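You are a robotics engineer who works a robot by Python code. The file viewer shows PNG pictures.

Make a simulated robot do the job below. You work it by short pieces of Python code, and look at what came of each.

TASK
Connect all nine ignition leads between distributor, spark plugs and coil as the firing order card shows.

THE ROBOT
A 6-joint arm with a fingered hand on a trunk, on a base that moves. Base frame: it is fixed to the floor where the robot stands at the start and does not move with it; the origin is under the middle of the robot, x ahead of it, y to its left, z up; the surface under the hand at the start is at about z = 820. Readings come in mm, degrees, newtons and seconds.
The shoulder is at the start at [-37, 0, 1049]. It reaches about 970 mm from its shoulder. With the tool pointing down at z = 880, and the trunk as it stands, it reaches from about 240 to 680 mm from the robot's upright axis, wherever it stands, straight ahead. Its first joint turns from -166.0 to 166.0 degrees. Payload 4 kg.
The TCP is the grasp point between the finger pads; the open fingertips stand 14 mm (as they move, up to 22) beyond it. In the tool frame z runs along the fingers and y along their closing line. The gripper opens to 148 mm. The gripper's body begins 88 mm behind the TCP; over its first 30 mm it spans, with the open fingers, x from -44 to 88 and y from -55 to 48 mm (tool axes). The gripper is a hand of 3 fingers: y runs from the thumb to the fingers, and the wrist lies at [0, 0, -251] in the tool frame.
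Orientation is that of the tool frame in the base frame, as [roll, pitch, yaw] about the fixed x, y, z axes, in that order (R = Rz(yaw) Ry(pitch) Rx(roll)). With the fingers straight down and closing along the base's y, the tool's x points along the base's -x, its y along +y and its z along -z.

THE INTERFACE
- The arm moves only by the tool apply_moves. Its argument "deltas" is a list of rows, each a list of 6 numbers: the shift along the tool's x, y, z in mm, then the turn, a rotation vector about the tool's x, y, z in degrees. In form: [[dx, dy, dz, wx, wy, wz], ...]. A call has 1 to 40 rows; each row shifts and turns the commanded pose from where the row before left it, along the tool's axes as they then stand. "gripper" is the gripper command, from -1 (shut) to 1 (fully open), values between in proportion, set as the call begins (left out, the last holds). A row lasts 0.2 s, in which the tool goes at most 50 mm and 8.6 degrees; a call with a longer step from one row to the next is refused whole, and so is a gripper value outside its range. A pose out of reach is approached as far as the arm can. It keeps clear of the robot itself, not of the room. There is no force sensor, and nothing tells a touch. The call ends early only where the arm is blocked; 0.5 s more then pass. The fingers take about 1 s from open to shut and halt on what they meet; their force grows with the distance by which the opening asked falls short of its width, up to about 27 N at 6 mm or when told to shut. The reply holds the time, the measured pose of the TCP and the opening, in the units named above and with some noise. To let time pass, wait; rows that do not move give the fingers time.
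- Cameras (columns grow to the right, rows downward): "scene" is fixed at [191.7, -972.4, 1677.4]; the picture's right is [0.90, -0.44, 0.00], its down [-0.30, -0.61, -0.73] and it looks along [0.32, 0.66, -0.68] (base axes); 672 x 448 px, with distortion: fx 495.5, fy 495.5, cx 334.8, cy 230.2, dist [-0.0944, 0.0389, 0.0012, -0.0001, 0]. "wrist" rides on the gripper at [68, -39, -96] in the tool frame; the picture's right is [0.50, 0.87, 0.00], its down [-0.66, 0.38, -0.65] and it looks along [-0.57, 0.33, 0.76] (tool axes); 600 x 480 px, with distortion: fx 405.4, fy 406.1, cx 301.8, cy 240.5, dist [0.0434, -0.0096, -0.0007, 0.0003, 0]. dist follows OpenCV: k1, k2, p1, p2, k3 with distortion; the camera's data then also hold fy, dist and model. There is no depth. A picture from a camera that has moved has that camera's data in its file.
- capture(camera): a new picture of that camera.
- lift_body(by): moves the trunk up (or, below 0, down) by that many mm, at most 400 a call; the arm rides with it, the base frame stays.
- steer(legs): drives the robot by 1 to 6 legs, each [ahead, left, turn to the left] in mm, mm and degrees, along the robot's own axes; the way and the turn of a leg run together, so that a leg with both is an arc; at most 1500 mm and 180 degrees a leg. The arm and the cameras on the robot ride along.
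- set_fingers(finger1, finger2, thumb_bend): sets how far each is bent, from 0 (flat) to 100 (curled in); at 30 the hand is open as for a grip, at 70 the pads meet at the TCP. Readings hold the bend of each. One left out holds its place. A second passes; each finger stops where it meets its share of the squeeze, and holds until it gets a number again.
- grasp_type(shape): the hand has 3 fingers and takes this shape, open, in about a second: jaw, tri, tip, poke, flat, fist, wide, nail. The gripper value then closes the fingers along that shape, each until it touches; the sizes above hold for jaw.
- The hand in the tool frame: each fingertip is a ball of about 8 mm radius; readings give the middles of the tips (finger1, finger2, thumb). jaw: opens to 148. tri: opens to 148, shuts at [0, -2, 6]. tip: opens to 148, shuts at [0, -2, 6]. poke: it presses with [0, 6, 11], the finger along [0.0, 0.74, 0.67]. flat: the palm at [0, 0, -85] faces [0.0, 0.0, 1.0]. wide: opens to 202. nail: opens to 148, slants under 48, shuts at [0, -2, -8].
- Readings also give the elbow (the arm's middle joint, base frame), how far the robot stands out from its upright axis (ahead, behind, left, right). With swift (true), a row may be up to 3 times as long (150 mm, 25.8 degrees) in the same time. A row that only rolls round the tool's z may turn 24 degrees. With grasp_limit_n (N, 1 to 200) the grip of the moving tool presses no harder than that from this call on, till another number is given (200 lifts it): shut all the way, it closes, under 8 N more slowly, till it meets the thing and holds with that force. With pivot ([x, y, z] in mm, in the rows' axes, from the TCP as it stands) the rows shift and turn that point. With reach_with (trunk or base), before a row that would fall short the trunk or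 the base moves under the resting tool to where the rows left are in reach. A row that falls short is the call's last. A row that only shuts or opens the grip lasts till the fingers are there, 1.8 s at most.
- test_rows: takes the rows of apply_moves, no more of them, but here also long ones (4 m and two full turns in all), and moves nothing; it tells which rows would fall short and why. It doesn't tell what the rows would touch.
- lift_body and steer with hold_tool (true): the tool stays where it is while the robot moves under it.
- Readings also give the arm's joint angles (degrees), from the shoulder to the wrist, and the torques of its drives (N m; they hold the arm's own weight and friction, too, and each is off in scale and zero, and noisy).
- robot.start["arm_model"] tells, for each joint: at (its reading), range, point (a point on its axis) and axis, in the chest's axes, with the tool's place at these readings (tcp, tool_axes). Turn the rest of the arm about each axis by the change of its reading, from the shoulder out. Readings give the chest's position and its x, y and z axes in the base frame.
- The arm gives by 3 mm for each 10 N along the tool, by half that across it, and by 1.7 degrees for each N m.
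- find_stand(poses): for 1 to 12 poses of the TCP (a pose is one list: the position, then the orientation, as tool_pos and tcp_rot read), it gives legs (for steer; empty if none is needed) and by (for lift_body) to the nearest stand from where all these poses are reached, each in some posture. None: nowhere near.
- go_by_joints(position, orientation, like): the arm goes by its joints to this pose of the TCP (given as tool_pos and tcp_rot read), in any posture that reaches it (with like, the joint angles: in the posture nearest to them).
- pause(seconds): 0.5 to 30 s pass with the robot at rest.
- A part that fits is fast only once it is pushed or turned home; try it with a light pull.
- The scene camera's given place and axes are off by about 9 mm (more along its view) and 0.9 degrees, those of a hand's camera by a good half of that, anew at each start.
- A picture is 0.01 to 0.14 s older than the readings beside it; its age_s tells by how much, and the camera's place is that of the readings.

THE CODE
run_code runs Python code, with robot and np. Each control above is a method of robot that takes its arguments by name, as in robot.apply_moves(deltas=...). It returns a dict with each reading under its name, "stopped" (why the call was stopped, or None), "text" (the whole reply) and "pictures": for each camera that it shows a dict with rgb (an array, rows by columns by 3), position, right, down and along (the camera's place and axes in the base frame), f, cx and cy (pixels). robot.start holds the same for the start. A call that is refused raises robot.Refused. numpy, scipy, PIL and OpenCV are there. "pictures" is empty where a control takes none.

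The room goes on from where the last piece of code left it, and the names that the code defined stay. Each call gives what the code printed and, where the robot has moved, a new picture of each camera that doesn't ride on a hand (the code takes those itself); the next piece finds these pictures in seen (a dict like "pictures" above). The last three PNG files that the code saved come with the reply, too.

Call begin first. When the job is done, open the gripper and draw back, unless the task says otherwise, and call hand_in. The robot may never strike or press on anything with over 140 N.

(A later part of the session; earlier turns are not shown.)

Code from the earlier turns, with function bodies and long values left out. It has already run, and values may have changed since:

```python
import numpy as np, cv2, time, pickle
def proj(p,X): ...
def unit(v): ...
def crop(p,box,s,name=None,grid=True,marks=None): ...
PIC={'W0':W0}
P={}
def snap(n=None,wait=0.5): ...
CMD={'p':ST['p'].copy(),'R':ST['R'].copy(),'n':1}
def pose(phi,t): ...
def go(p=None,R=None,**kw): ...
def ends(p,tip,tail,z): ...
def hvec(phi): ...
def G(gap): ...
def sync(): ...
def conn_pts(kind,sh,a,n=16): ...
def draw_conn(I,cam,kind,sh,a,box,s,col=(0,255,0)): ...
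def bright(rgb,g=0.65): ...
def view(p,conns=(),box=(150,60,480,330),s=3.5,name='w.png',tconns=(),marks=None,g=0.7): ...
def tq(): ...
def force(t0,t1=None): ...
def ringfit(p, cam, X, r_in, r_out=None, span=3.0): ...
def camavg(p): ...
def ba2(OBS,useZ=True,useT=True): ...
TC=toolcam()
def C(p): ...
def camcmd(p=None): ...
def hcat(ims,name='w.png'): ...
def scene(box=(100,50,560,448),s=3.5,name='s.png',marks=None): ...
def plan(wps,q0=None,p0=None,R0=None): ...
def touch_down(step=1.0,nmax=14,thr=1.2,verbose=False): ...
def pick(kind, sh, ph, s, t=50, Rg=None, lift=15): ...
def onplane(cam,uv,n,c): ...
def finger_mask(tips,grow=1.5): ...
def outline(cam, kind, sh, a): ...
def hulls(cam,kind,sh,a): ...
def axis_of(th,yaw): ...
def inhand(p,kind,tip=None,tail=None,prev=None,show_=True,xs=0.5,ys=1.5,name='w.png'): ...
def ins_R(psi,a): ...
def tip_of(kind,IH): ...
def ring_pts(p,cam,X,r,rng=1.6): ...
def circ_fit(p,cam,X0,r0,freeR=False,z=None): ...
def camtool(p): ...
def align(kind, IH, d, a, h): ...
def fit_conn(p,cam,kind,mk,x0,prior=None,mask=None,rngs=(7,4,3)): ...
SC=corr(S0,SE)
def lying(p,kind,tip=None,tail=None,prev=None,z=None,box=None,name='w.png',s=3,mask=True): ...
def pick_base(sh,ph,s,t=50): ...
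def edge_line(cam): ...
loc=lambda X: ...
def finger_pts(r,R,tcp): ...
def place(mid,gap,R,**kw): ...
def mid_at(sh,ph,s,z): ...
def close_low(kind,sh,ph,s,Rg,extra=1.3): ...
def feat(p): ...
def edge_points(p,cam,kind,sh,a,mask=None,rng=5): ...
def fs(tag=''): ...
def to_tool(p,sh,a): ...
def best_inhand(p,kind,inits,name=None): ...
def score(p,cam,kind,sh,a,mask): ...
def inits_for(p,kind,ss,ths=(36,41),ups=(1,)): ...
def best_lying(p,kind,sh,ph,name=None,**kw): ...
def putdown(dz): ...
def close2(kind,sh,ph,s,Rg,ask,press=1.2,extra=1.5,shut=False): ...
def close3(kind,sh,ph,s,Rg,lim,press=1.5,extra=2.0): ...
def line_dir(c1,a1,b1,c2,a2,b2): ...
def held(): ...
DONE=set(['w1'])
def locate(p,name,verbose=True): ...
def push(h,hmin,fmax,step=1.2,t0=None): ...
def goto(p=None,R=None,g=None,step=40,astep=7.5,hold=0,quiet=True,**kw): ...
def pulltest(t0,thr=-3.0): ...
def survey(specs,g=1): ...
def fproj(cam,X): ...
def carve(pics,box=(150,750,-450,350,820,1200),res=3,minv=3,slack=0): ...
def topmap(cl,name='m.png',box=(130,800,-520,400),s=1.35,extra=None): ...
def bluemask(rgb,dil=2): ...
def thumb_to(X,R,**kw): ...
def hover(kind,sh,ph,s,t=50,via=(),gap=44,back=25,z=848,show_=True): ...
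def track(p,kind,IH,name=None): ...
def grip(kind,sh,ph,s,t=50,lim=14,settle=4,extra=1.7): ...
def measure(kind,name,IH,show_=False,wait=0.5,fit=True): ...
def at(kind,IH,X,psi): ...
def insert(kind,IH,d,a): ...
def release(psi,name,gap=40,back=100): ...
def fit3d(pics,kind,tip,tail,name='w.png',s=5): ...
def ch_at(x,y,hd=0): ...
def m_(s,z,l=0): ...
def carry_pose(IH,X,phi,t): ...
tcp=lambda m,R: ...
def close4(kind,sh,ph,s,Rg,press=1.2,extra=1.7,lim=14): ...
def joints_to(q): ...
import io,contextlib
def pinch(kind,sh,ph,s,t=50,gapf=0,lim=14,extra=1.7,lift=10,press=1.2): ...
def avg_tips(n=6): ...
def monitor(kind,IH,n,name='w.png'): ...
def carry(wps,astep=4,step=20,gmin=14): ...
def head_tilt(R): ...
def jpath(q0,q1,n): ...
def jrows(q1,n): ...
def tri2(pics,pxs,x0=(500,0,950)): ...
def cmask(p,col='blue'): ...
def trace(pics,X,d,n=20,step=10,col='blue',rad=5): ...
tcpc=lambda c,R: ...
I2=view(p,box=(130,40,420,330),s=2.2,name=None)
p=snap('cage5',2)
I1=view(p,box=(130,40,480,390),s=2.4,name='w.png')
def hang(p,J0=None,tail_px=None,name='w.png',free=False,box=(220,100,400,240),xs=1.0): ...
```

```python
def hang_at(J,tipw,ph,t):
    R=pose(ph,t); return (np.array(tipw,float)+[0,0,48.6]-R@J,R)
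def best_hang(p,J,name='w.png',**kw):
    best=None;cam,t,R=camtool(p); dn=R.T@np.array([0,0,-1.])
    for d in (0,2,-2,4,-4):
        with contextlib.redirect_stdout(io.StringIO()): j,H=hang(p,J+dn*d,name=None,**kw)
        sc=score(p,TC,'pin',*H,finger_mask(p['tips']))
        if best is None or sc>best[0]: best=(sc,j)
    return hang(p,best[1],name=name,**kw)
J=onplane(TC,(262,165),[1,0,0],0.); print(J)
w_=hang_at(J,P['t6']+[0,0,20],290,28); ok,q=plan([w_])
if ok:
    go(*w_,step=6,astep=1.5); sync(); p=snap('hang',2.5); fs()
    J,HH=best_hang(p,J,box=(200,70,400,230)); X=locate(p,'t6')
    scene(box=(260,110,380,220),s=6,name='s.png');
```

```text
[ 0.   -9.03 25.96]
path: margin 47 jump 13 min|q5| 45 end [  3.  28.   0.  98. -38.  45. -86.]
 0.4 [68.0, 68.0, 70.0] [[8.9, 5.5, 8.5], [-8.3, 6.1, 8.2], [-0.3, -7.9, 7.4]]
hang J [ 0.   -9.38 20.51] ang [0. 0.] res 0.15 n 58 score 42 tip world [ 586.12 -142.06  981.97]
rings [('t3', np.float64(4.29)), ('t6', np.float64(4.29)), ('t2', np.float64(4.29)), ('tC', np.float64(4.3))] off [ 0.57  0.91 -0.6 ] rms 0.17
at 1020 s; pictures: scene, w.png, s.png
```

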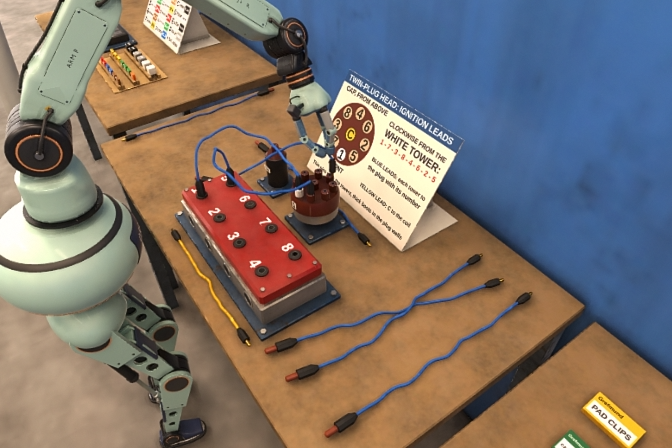

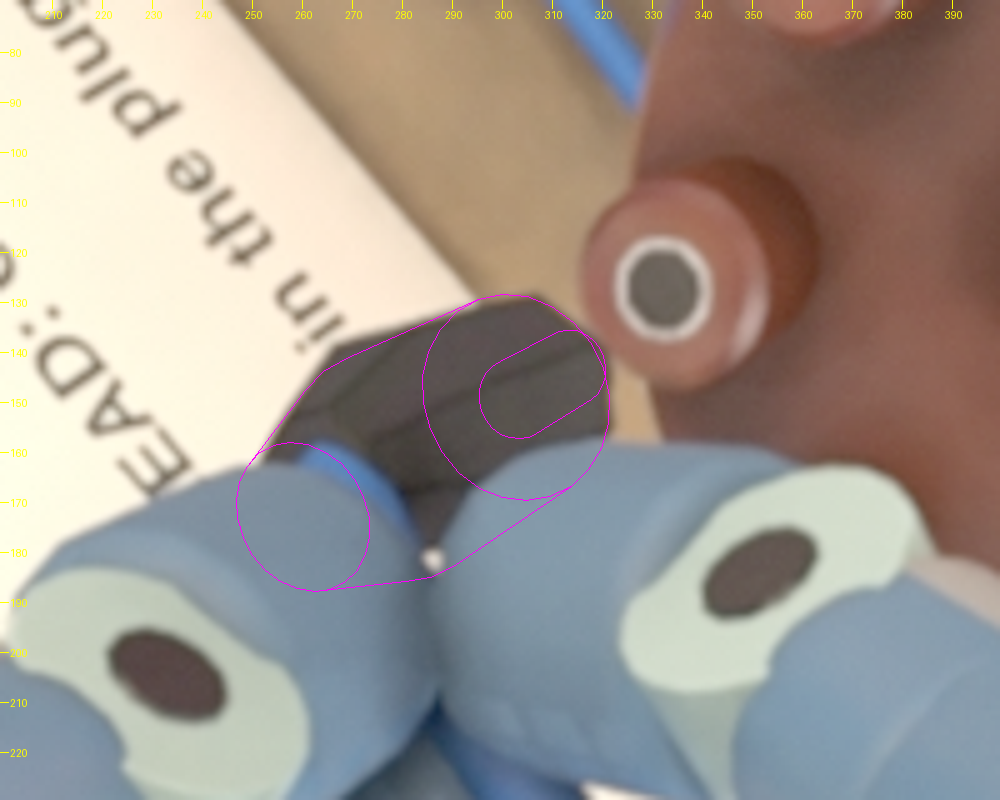

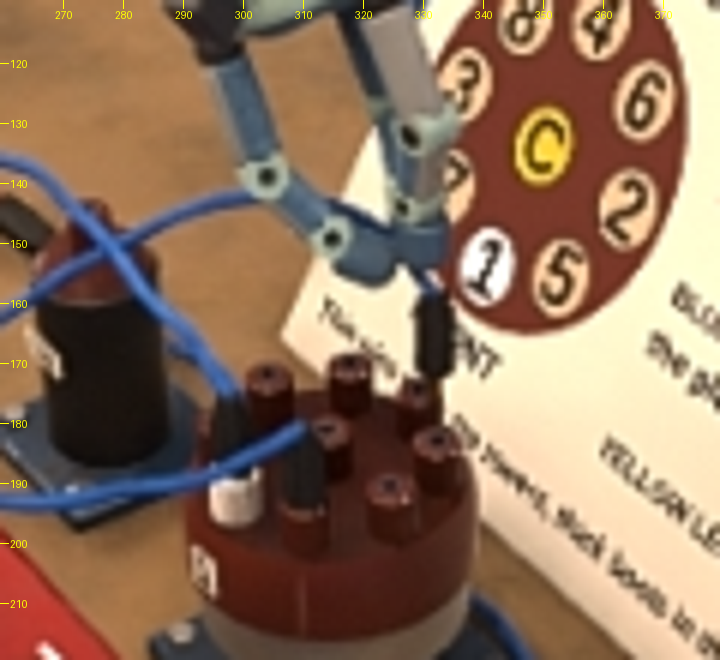

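```python
def scene_avg(n=4):
    ps=[robot.capture(camera='scene')['pictures']['scene'] for i in range(n)]
    q=dict(ps[0]); q['rgb']=np.mean([x['rgb'].astype(float) for x in ps],0).round().astype(np.uint8); return q
ps=scene_avg()
cam,t,R=camtool(p)
ims=[]
for dx in (0,-3,-6):
    los=unit(J-TC['position']); Jk=J+los*dx/los[0]; shw=t+R@Jk-[0,0,35.3]
    box=np.array([315,145,350,195]); I=crop(ps['rgb'],box,14,marks=[tuple(proj(SC,P[k])) for k in ('t6','t4','t2','t8')]); draw_conn(I,SC,'pin',shw,np.array([0,0,-1.]),box,14); ims.append(I)
hcat(ims,'s.png')
```

```text
at 1021 s; pictures: s.png
```

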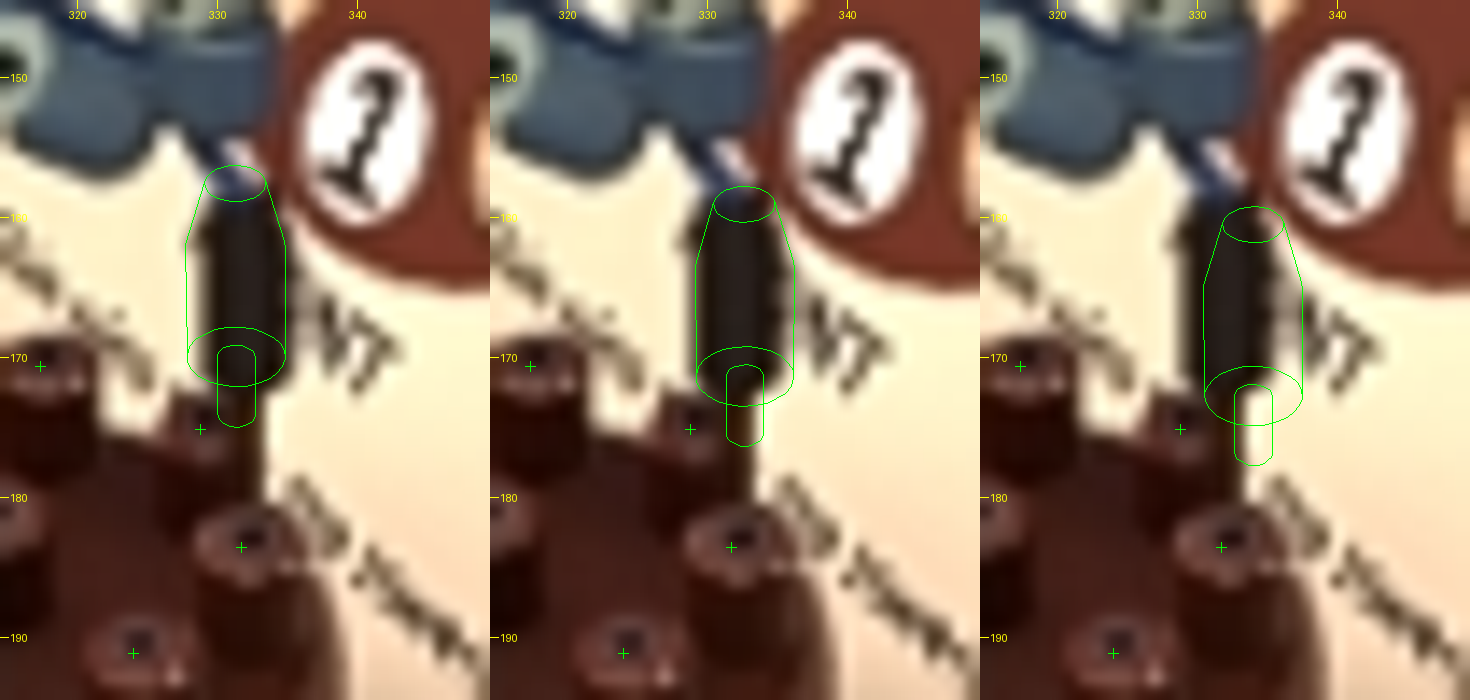

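```python
def hang(p,J0=None,tail_px=None,name='w.png',free=False,box=(220,100,400,240),xs=1.0,x0=0.):
    cam,t,R=camtool(p); dn=R.T@np.array([0,0,-1.])
    if J0 is None: J0=onplane(TC,tail_px,[1,0,0],x0)
    e1=unit(np.cross(dn,[1,0,0]));e2=np.cross(dn,e1)
    def mk(x):
        a=unit(dn+np.radians(x[3])*e1+np.radians(x[4])*e2); return x[:3]+a*35.3,a
    sa=15 if free else 0.3
    prior=lambda x:np.array([(x[0]-x0)/xs,x[3]/sa,x[4]/sa])
    x,E,r=fit_conn(p,TC,'pin',mk,np.r_[J0,0,0],prior,finger_mask(p['tips']),rngs=(5,3,2))
    sh,a=mk(x); print('hang J',x[:3],'ang',x[3:],'res %.2f n %d score %.0f'%(r,len(E),score(p,TC,'pin',sh,a,finger_mask(p['tips']))),'tip world',t+R@(sh+a*13.3))
    if name: view(p,tconns=[('pin',sh,a)],box=box,s=5,name=name,g=0.55)
    return x[:3],(sh,a)
def hmeas(J,n,x0=-1,wait=1.5,name='w.png',**kw):
    p=snap('hang',wait); cam,t,R=camtool(p)
    J,H=best_hang(p,J,box=(200,70,400,230),x0=x0,name=name,**kw); X=locate(p,n)
    if X is None: X=P[n].copy()
    tip=t+R@tip_of('pin',H); print('tip-socket',tip-X); return J,X-tip
J,d=hmeas(J,'t6',wait=0.5,name=None)
goto(CMD['p']+d+[0,0,6],step=2)
J,d=hmeas(J,'t6')
```

```text
hang J [-1.07 -7.82 29.16] ang [-0.01  0.01] res 0.22 n 74 score 55 tip world [ 588.04 -144.22  973.6 ]
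rings [('t3', np.float64(4.29)), ('t6', np.float64(4.3)), ('t2', np.float64(4.28)), ('tC', np.float64(4.29))] off [ 0.58  0.91 -0.63] rms 0.18
tip-socket [ 1.97  0.03 17.1 ]
hang J [-0.93 -7.05 31.23] ang [ 0.01 -0.  ] res 0.22 n 79 score 53 tip world [ 587.01 -145.43  959.07]
rings [('t2', np.float64(4.28)), ('tC', np.float64(4.29))] off [ 0.81  0.53 -0.43] rms 0.16
tip-socket [ 0.71 -0.81  2.37]
at 1025 s; pictures: scene, w.png
```

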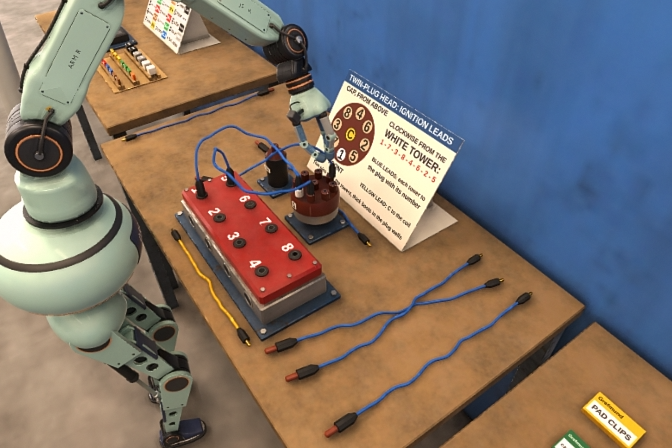

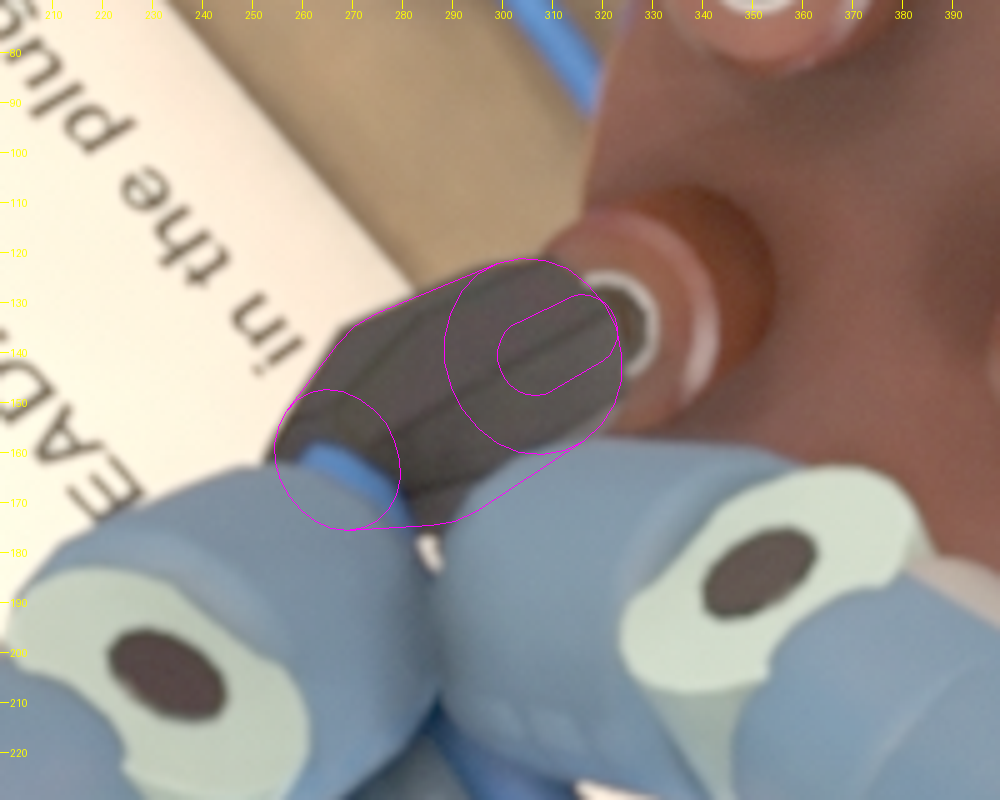

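```python
goto(CMD['p']+[0,0,7],g=-1,grasp_limit_n=20,hold=2); fs()
J,d=hmeas(J,'t6',wait=1,name=None); fs()
J,d=hmeas(J,'t6',wait=2); fs()
scene(box=(260,110,380,220),s=6,name='s.png');
```

```text
0.4 [70.0, 68.0, 70.0] [[5.7, 2.9, 6.9], [-7.7, 5.3, 6.8], [-0.4, -6.7, 7.3]]
hang J [-1.05 -8.22 26.13] ang [-0.  0.] res 0.12 n 58 score 44 tip world [ 586.98 -144.04  971.8 ]
rings [('t3', np.float64(4.31)), ('t6', np.float64(4.3)), ('t2', np.float64(4.3)), ('tC', np.float64(4.3))] off [0.99 0.58 0.01] rms 0.14
tip-socket [ 0.51  0.54 14.67]
 0.4 [70.0, 68.0, 70.0] [[5.7, 2.9, 6.9], [-7.7, 5.3, 6.8], [-0.4, -6.7, 7.3]]
hang J [-1.09 -6.77 28.04] ang [-0.01  0.01] res 0.22 n 75 score 53 tip world [ 586.85 -143.68  969.43]
rings [('t3', np.float64(4.31)), ('t2', np.float64(4.3)), ('tC', np.float64(4.3))] off [0.96 0.58 0.02] rms 0.13
tip-socket [ 0.4   0.9  12.28]
 0.4 [70.0, 68.0, 70.0] [[5.7, 2.9, 6.9], [-7.7, 5.3, 6.8], [-0.4, -6.7, 7.3]]
at 1031 s; pictures: scene, w.png, s.png
```

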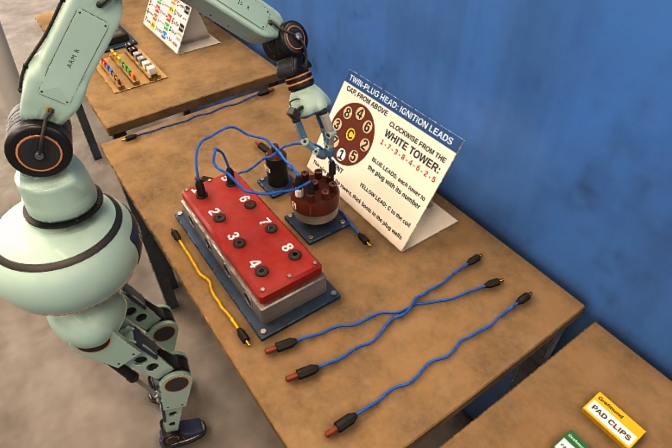

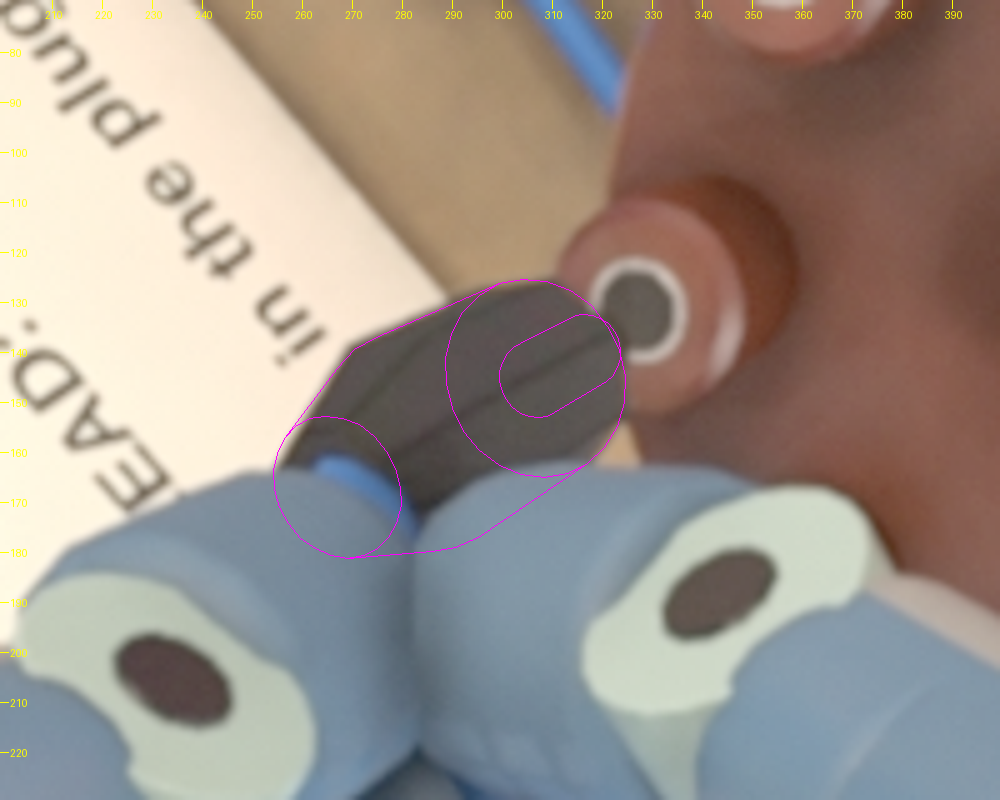

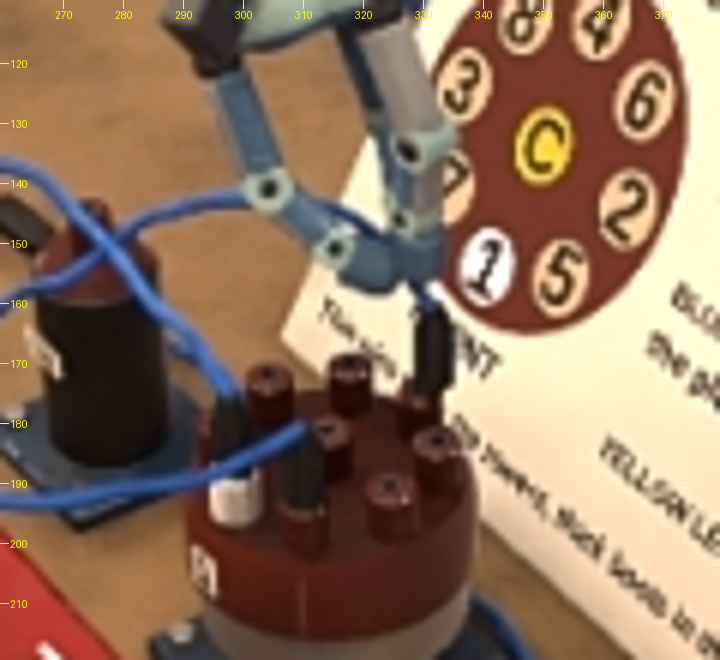

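```python
goto(CMD['p']+[-0.45,-0.7,-7],step=2)
h,t0=push(6,-8,4.5,step=1.5)
p=snap('push1'); view(p,box=(200,70,400,230),s=4.5,g=0.55); fs()
scene(box=(290,130,370,210),s=9,name='s.png');
```

```text
3.1:(-0,0,0.5) 1.6:(-0,0,0.7) 0.1:(0,0,0.7) -1.4:(-0,0,0.2) -2.9:(0,-0,-0.0) -4.4:(-0,0,2.2) -5.9:(0,0,1.8) -7.4:(0,-0,2.8) -8.9:(-0,0,2.9)
 0.4 [70.0, 68.0, 70.0] [[5.7, 2.9, 6.9], [-9.6, 5.7, 7.2], [-0.4, -6.7, 7.3]]
at 1038 s; pictures: scene, w.png, s.png
```

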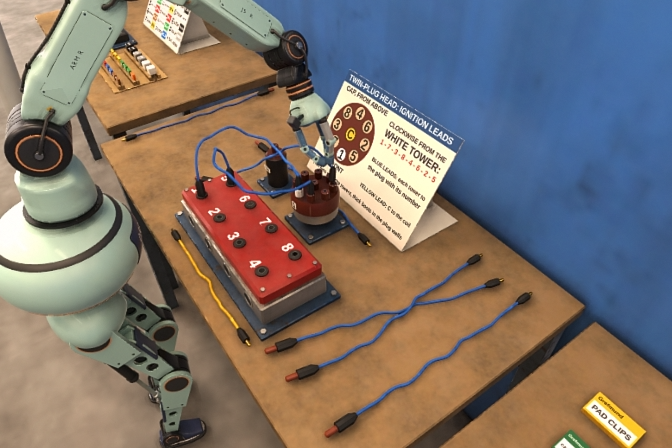

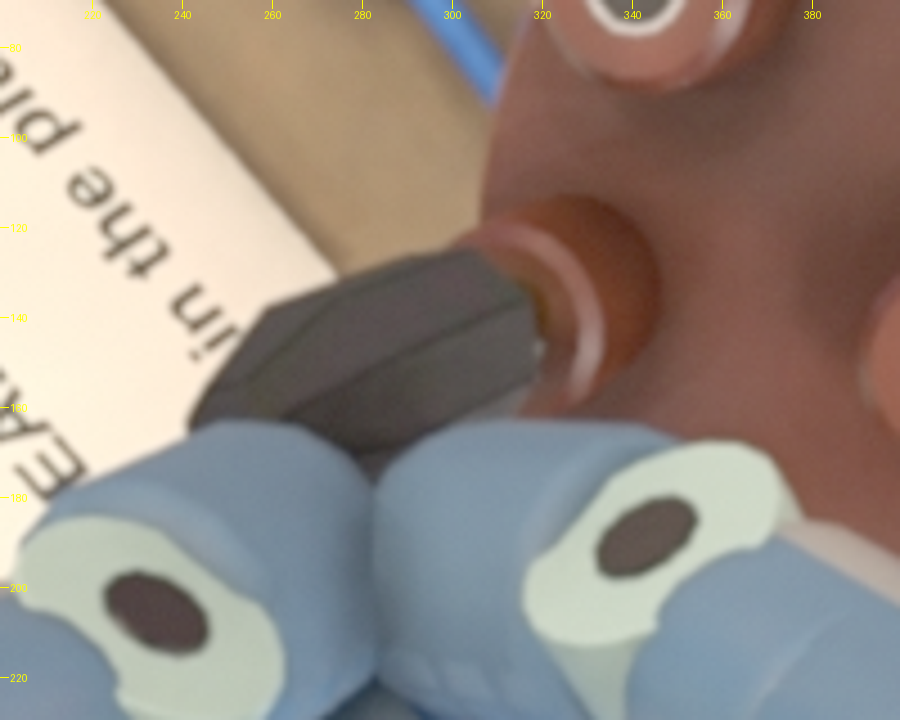

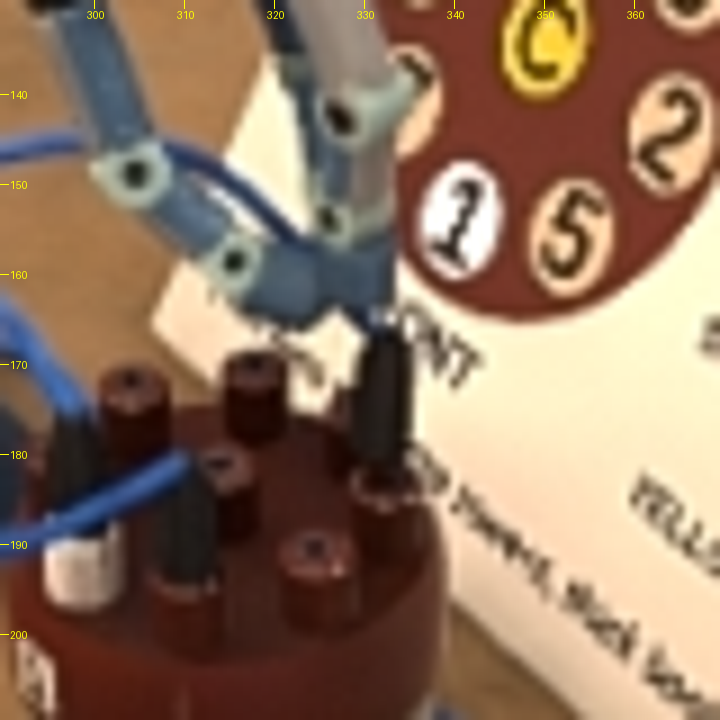

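```python
def standing(p,n,kind='pin',name='w.png',hs=(1,4,7,10,13),X=None,ex=()):
    cam=C(p); 
    if X is None:
        had=n in DONE; DONE.add(n); X=locate(p,n,False)
        if not had: DONE.discard(n)
    if X is None: X=P[n].copy()
    def mk(x):
        a=unit(np.array([-np.radians(x[1]),-np.radians(x[2]),-1.])); return X+np.r_[x[3:5],0]-a*x[0],a
    prior=lambda x:np.array([x[1]/8,x[2]/8,x[3]/.5,x[4]/.5]); mask=finger_mask(p['tips']); res=[]
    for h_ in hs:
        x,E,r=fit_conn(p,cam,kind,mk,np.r_[h_,0,0,0,0.],prior,mask,rngs=(6,3,2)); res.append((score(p,cam,kind,*mk(x),mask),x))
    res.sort(key=lambda r:-r[0]); sc,x=res[0]
    print('standing: shoulder %.1f above, lean (x,y) %.1f %.1f deg, off'%tuple(x[:3]),x[3:],'score %.0f'%sc,'| others',[(round(s),round(y[0],1)) for s,y in res[1:]])
    if name:
        c=proj(cam,X+[0,0,20]); view(p,[(kind,)+mk(x)],box=(c[0]-95,c[1]-80,c[0]+95,c[1]+80),s=4.5,name=name,g=0.55)
    return x,X
x,X=standing(PIC['push1'],'t6')
```

```text
standing: shoulder 8.7 above, lean (x,y) 0.1 -3.6 deg, off [-0.03 -0.06] score 57 | others [(57, np.float64(8.7)), (57, np.float64(8.7)), (57, np.float64(8.8)), (44, np.float64(0.3))]
at 1038 s; pictures: w.png
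```

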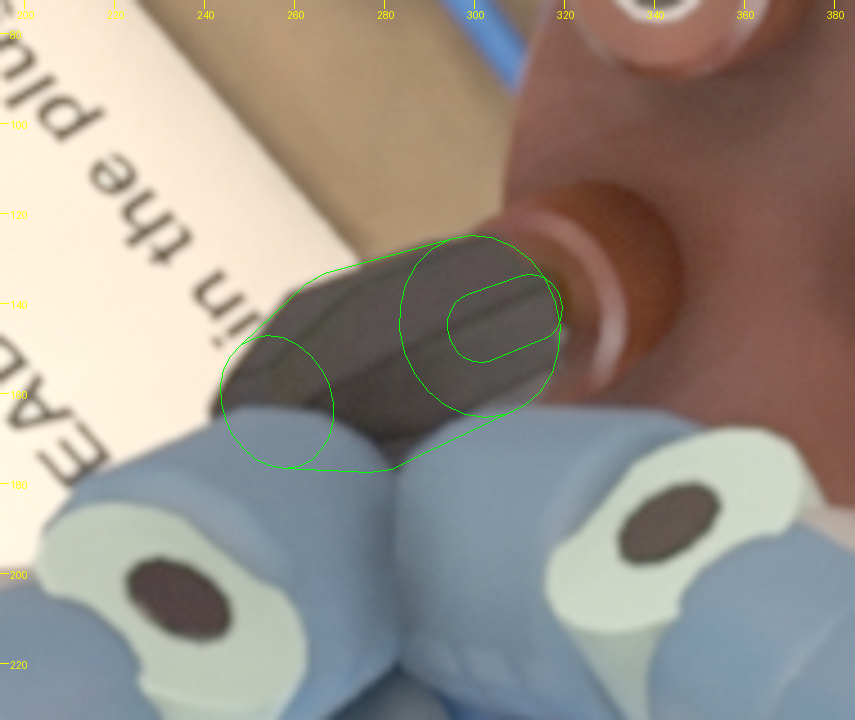

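```python
goto(CMD['p']+[-0.5,3,-1],step=2)
h,t0=push(h-1,-20,8,step=1.5,t0=t0)
p=snap('push2'); x,X=standing(p,'t6'); fs()
scene(box=(290,130,370,210),s=9,name='s.png');
```

```text
-11.4:(1,-1,3.6) -12.9:(1,-1,3.1) -14.4:(1,-1,3.7) -15.9:(1,-0,4.6) -17.4:(0,0,4.7) -18.9:(1,-0,3.8) -20.4:(0,0,5.0)
standing: shoulder 8.6 above, lean (x,y) -1.8 2.4 deg, off [0.   0.05] score 61 | others [(60, np.float64(8.6)), (60, np.float64(8.6)), (60, np.float64(8.6)), (60, np.float64(8.6))]
 0.4 [70.0, 68.0, 70.0] [[6.1, 3.3, 6.7], [-9.2, 5.3, 7.8], [-0.4, -6.7, 7.3]]
at 1043 s; pictures: scene, w.png, s.png
```

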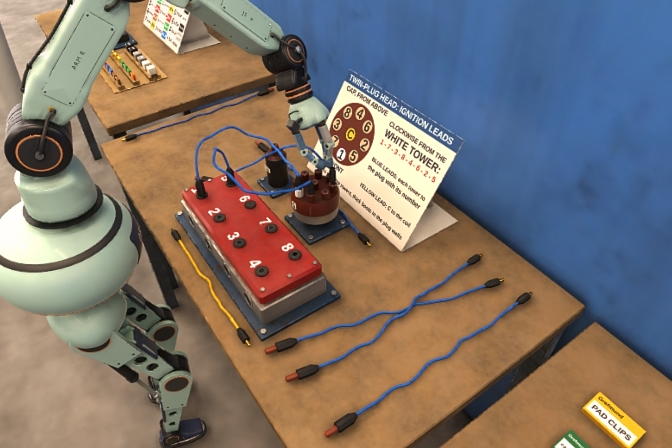

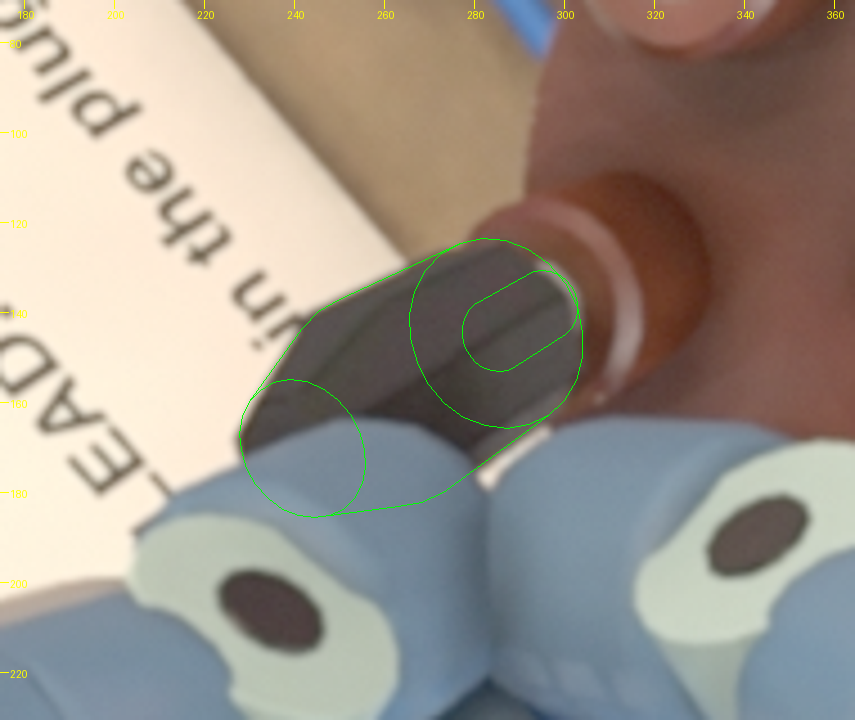

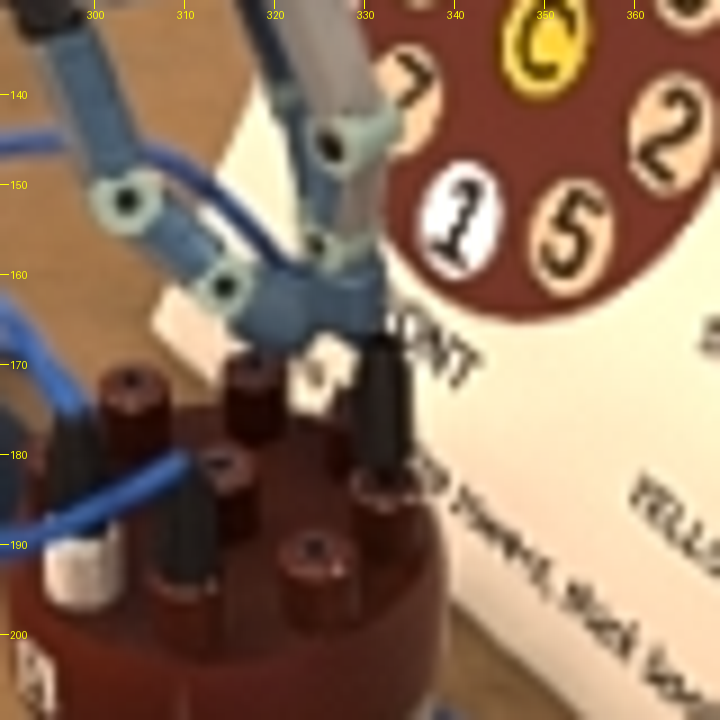

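```python
goto(CMD['p']+[1,-1.5,-0.5],step=2)
h,t0=push(h-.5,-34,11,step=1.2,t0=t0)
p=snap('push3'); x,X=standing(p,'t6'); fs()
scene(box=(290,130,370,210),s=9,name='s.png');
```

```text
-22.1:(0,-0,4.6) -23.3:(1,-1,4.9) -24.5:(1,-1,4.1) -25.7:(1,-1,6.7) -26.9:(1,-0,7.3) -28.1:(1,-1,7.0) -29.3:(1,-1,9.1) -30.5:(1,-1,10.1) -31.7:(0,-1,11.7)
standing: shoulder 5.3 above, lean (x,y) -1.3 0.2 deg, off [0.   0.01] score 53 | others [(53, np.float64(5.3)), (53, np.float64(5.3)), (53, np.float64(5.3)), (28, np.float64(8.6))]
 0.4 [70.0, 68.0, 70.0] [[6.1, 3.3, 6.7], [-9.2, 5.3, 7.8], [-0.4, -6.7, 7.3]]
at 1049 s; pictures: scene, w.png, s.png
```

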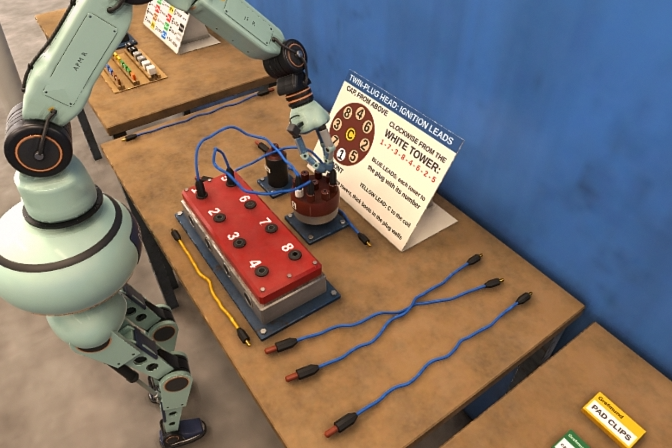

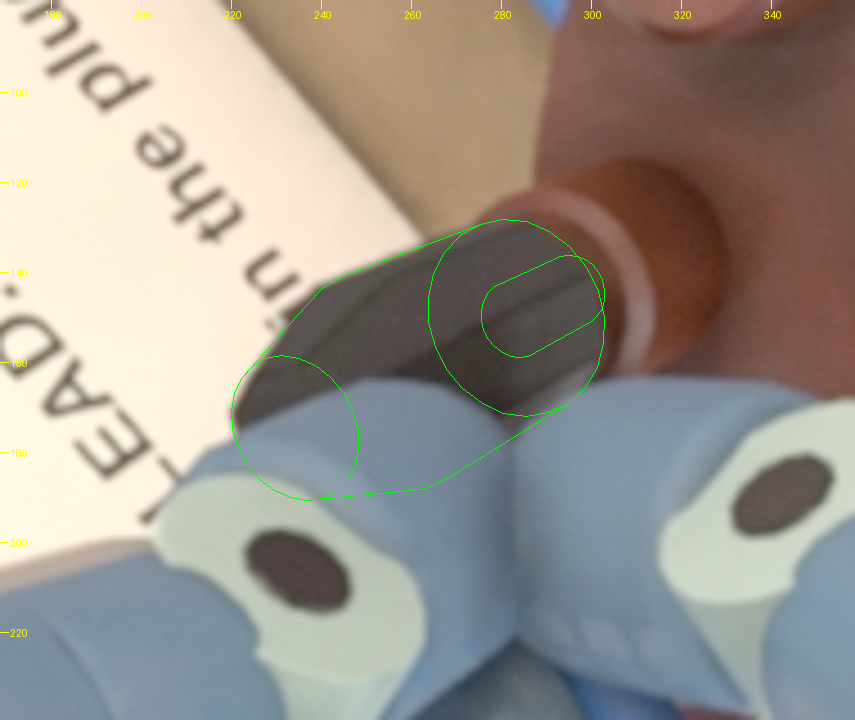

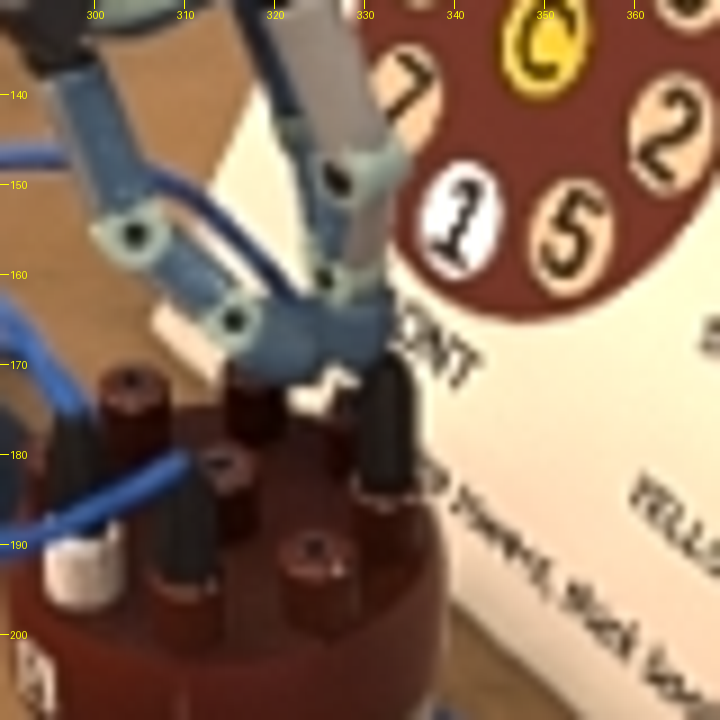

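```python
h,t0=push(h,-46,17,step=1.2,t0=t0)
p=snap('push4'); x,X=standing(p,'t6'); fs()
scene(box=(290,130,370,210),s=9,name='s.png');
```

```text
-32.9:(1,-1,11.9) -34.1:(1,-1,11.7) -35.3:(1,0,10.1) -36.5:(2,-1,10.5) -37.7:(1,-0,11.4) -38.9:(2,-1,12.7) -40.1:(1,-0,13.3) -41.3:(1,-1,14.6) -42.5:(-1,1,18.5)
standing: shoulder 1.4 above, lean (x,y) -0.9 -0.2 deg, off [-0.   -0.01] score 45 | others [(45, np.float64(1.2)), (45, np.float64(1.2)), (41, np.float64(3.3)), (27, np.float64(5.0))]
 0.4 [70.0, 68.0, 70.0] [[6.1, 3.3, 6.7], [-9.2, 5.3, 7.8], [-0.4, -6.7, 7.3]]
at 1053 s; pictures: scene, w.png, s.png
```

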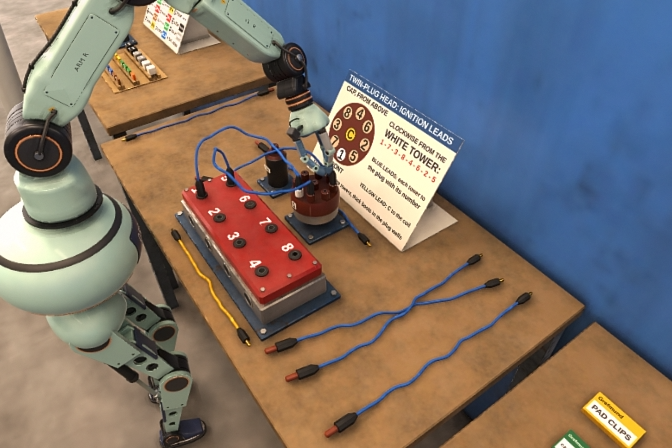

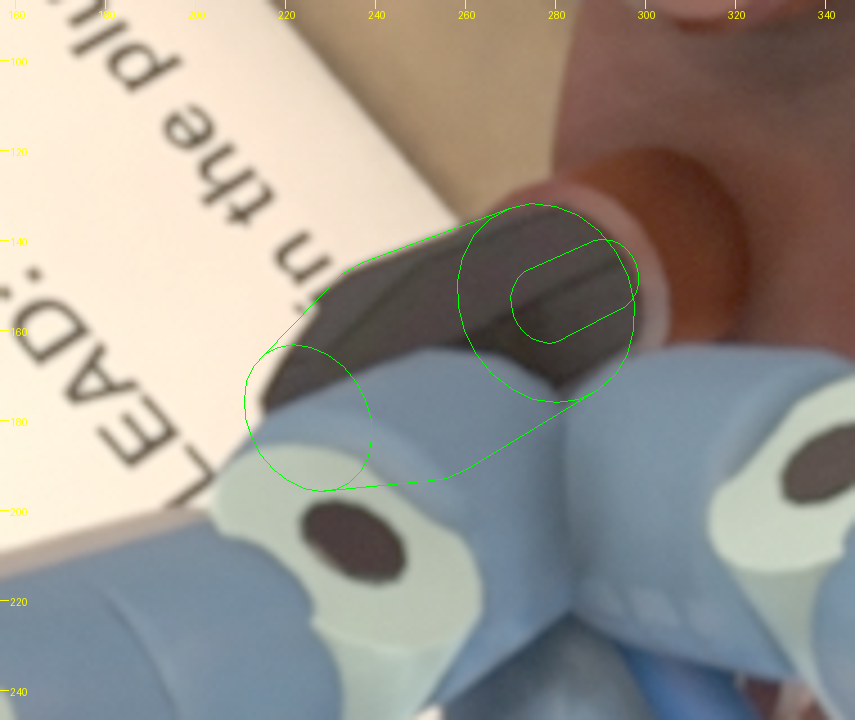

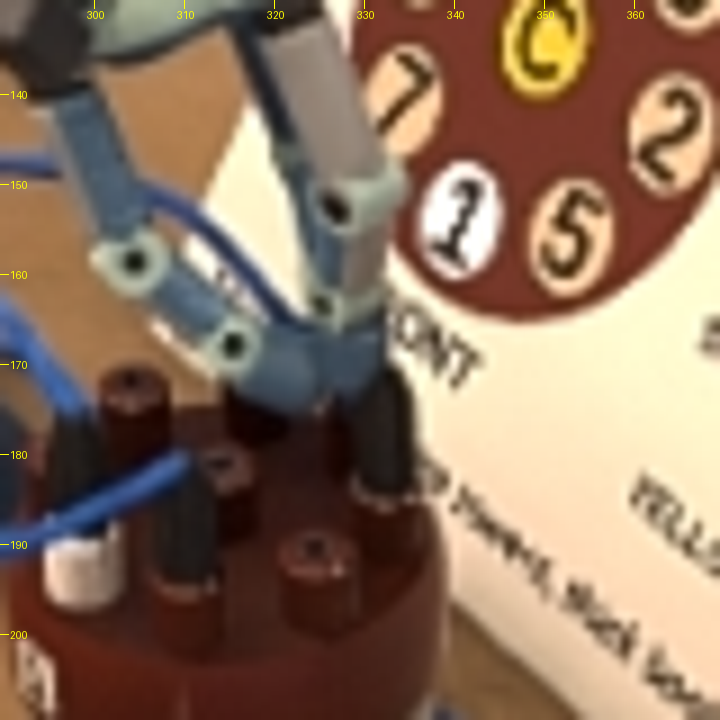

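```python
def pull2(t0,n=16,step=1.6,thr=-3.0):
    out=[];z0=CMD['p'][2]
    for i in range(n):
        goto(CMD['p']+[0,0,step]);F=force(t0);out.append('%.1f'%F[2])
        if F[2]<thr: break
    print('pull',' '.join(out)); return z0
z0=pull2(t0); p=snap('pulled'); x,X=standing(p,'t6',hs=(0,3,7),name=None)
goto(CMD['p']+[0,0,-3],g=G(34),hold=4,grasp_limit_n=200); goto(CMD['p']+[0,0,45]-hvec(290)*15,step=8); DONE.add('t6')
p=snap('rel'); x,X=standing(p,'t6',hs=(0,3,7))
scene(box=(150,100,380,260),s=4.5,name='s.png');
```

```text
pull 14.5 11.8 11.7 9.0 7.5 6.7 4.7 2.8 1.9 1.2 0.6 -0.1 -0.4 -1.6 -1.7 -2.8
standing: shoulder 1.8 above, lean (x,y) -2.1 1.2 deg, off [0.01 0.01] score 63 | others [(63, np.float64(1.9)), (62, np.float64(1.9))]
standing: shoulder 1.5 above, lean (x,y) -2.7 2.3 deg, off [0.04 0.1 ] score 88 | others [(88, np.float64(1.6)), (88, np.float64(1.6))]
at 1065 s; pictures: scene, w.png, s.png
```

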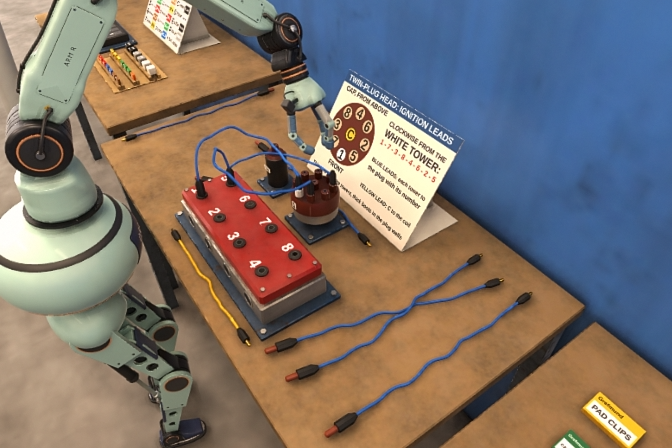

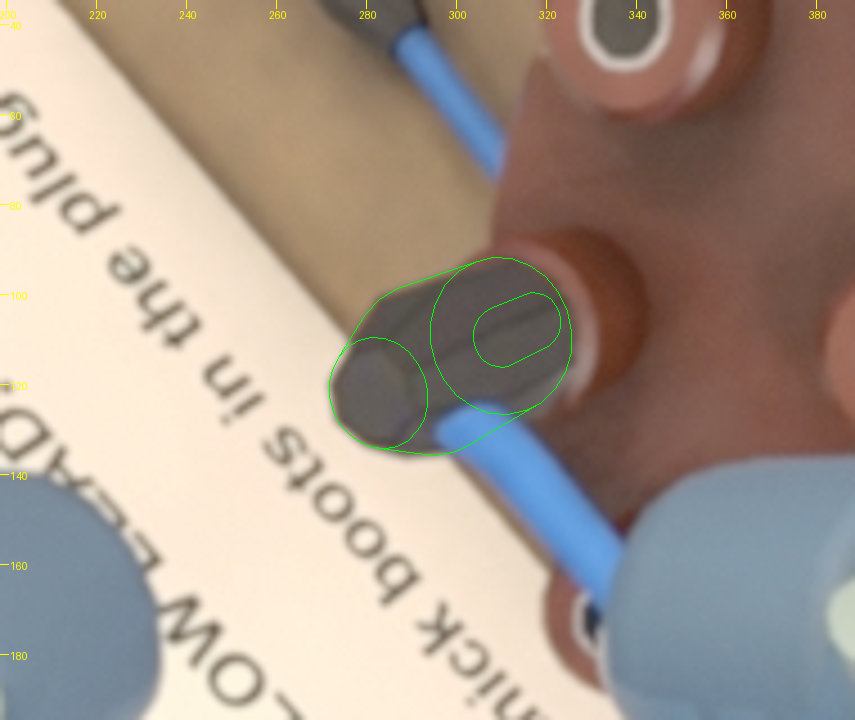

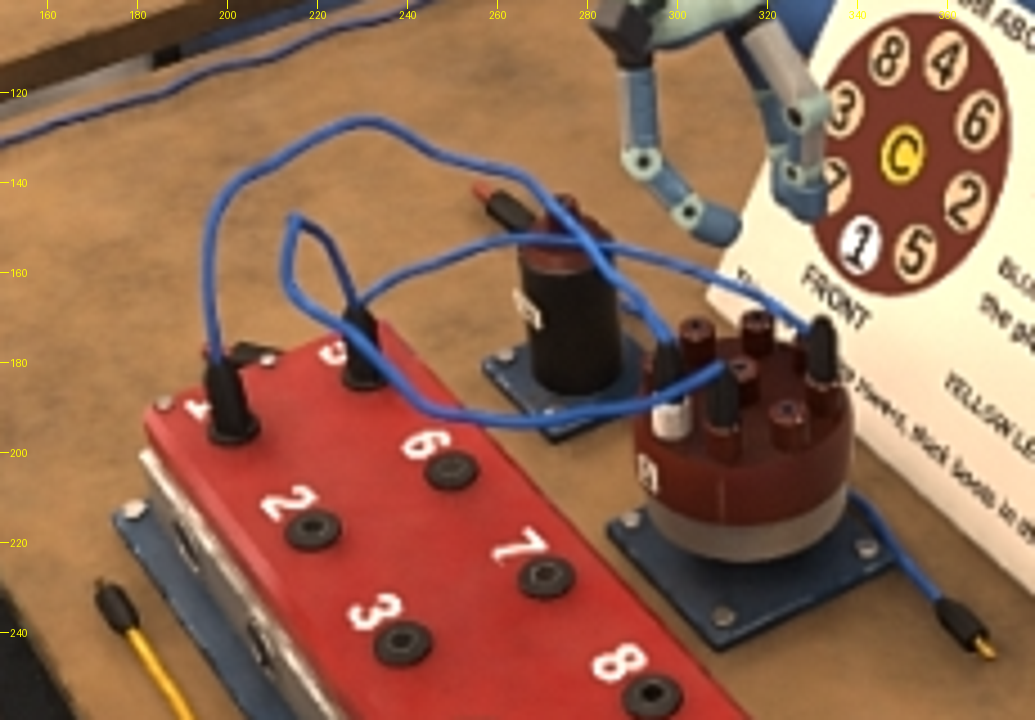

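```python
go(CMD['p']+[-20,0,70],g=1)
V2=survey([([560,-140,965],230,20,45),([560,-140,965],230,-35,45)])
ims=[]
for p in V2:
    for n in ('t1','t5','t6'):
        print(n,end=' '); x,X=standing(p,n,hs=(0,2,4),name=None)
    c=proj(C(p),[550,-140,965]); ims.append(view(p,box=(c[0]-110,c[1]-90,c[0]+110,c[1]+90),s=3.2,name=None,g=0.55))
hcat(ims)
```

```text
t1 standing: shoulder 1.5 above, lean (x,y) -2.1 -0.2 deg, off [-0.04  0.04] score 76 | others [(76, np.float64(1.5)), (74, np.float64(1.7))]
t5 standing: shoulder -0.2 above, lean (x,y) 0.0 0.0 deg, off [0. 0.] score 86 | others [(81, np.float64(0.4)), (78, np.float64(1.5))]
t6 standing: shoulder 1.9 above, lean (x,y) -5.9 -0.0 deg, off [0.02 0.01] score 107 | others [(106, np.float64(1.9)), (106, np.float64(1.9))]
t1 standing: shoulder 1.1 above, lean (x,y) -2.2 1.4 deg, off [0.02 0.02] score 68 | others [(68, np.float64(1.1)), (68, np.float64(1.1))]
t5 standing: shoulder -1.4 above, lean (x,y) -0.2 0.1 deg, off [0.02 0.02] score 64 | others [(64, np.float64(-1.5)), (63, np.float64(-1.7))]
t6 standing: shoulder 1.9 above, lean (x,y) -4.2 4.8 deg, off [0.04 0.03] score 111 | others [(110, np.float64(1.9)), (110, np.float64(1.9))]
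at 1070 s; pictures: scene, w.png
```

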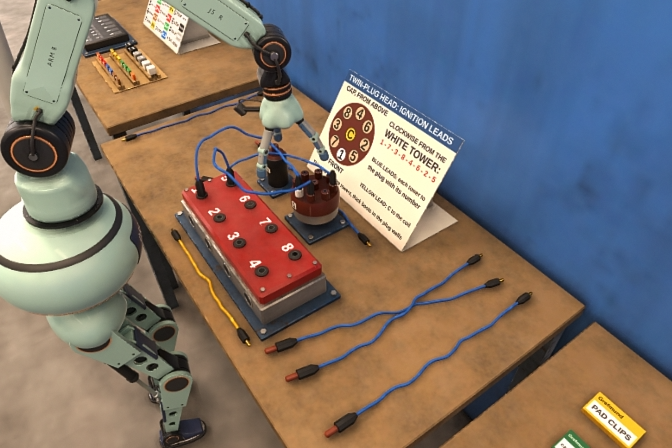

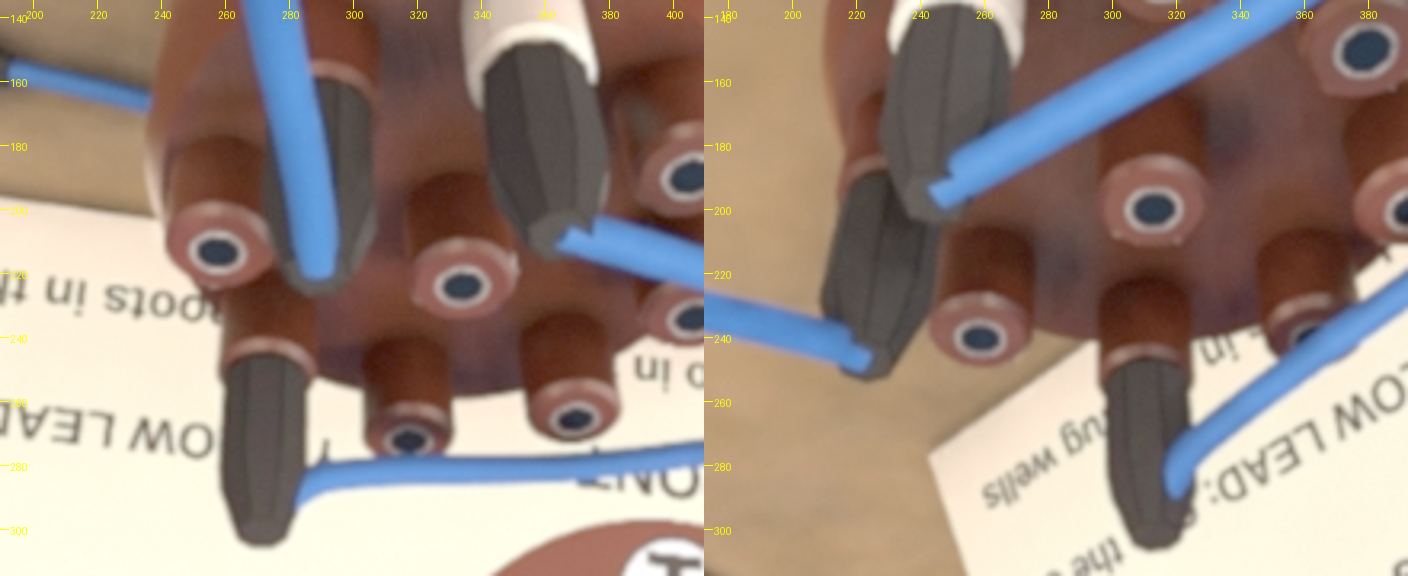

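```python
go(CMD['p']+[0,0,70])
V3=survey([([380,140,860],330,-45,15),([380,140,860],330,-100,25)])
hcat([view(p,box=(60,20,540,440),s=1.5,name=None,g=0.8) for p in V3])
```

```text
at 1077 s; pictures: scene, w.png
```

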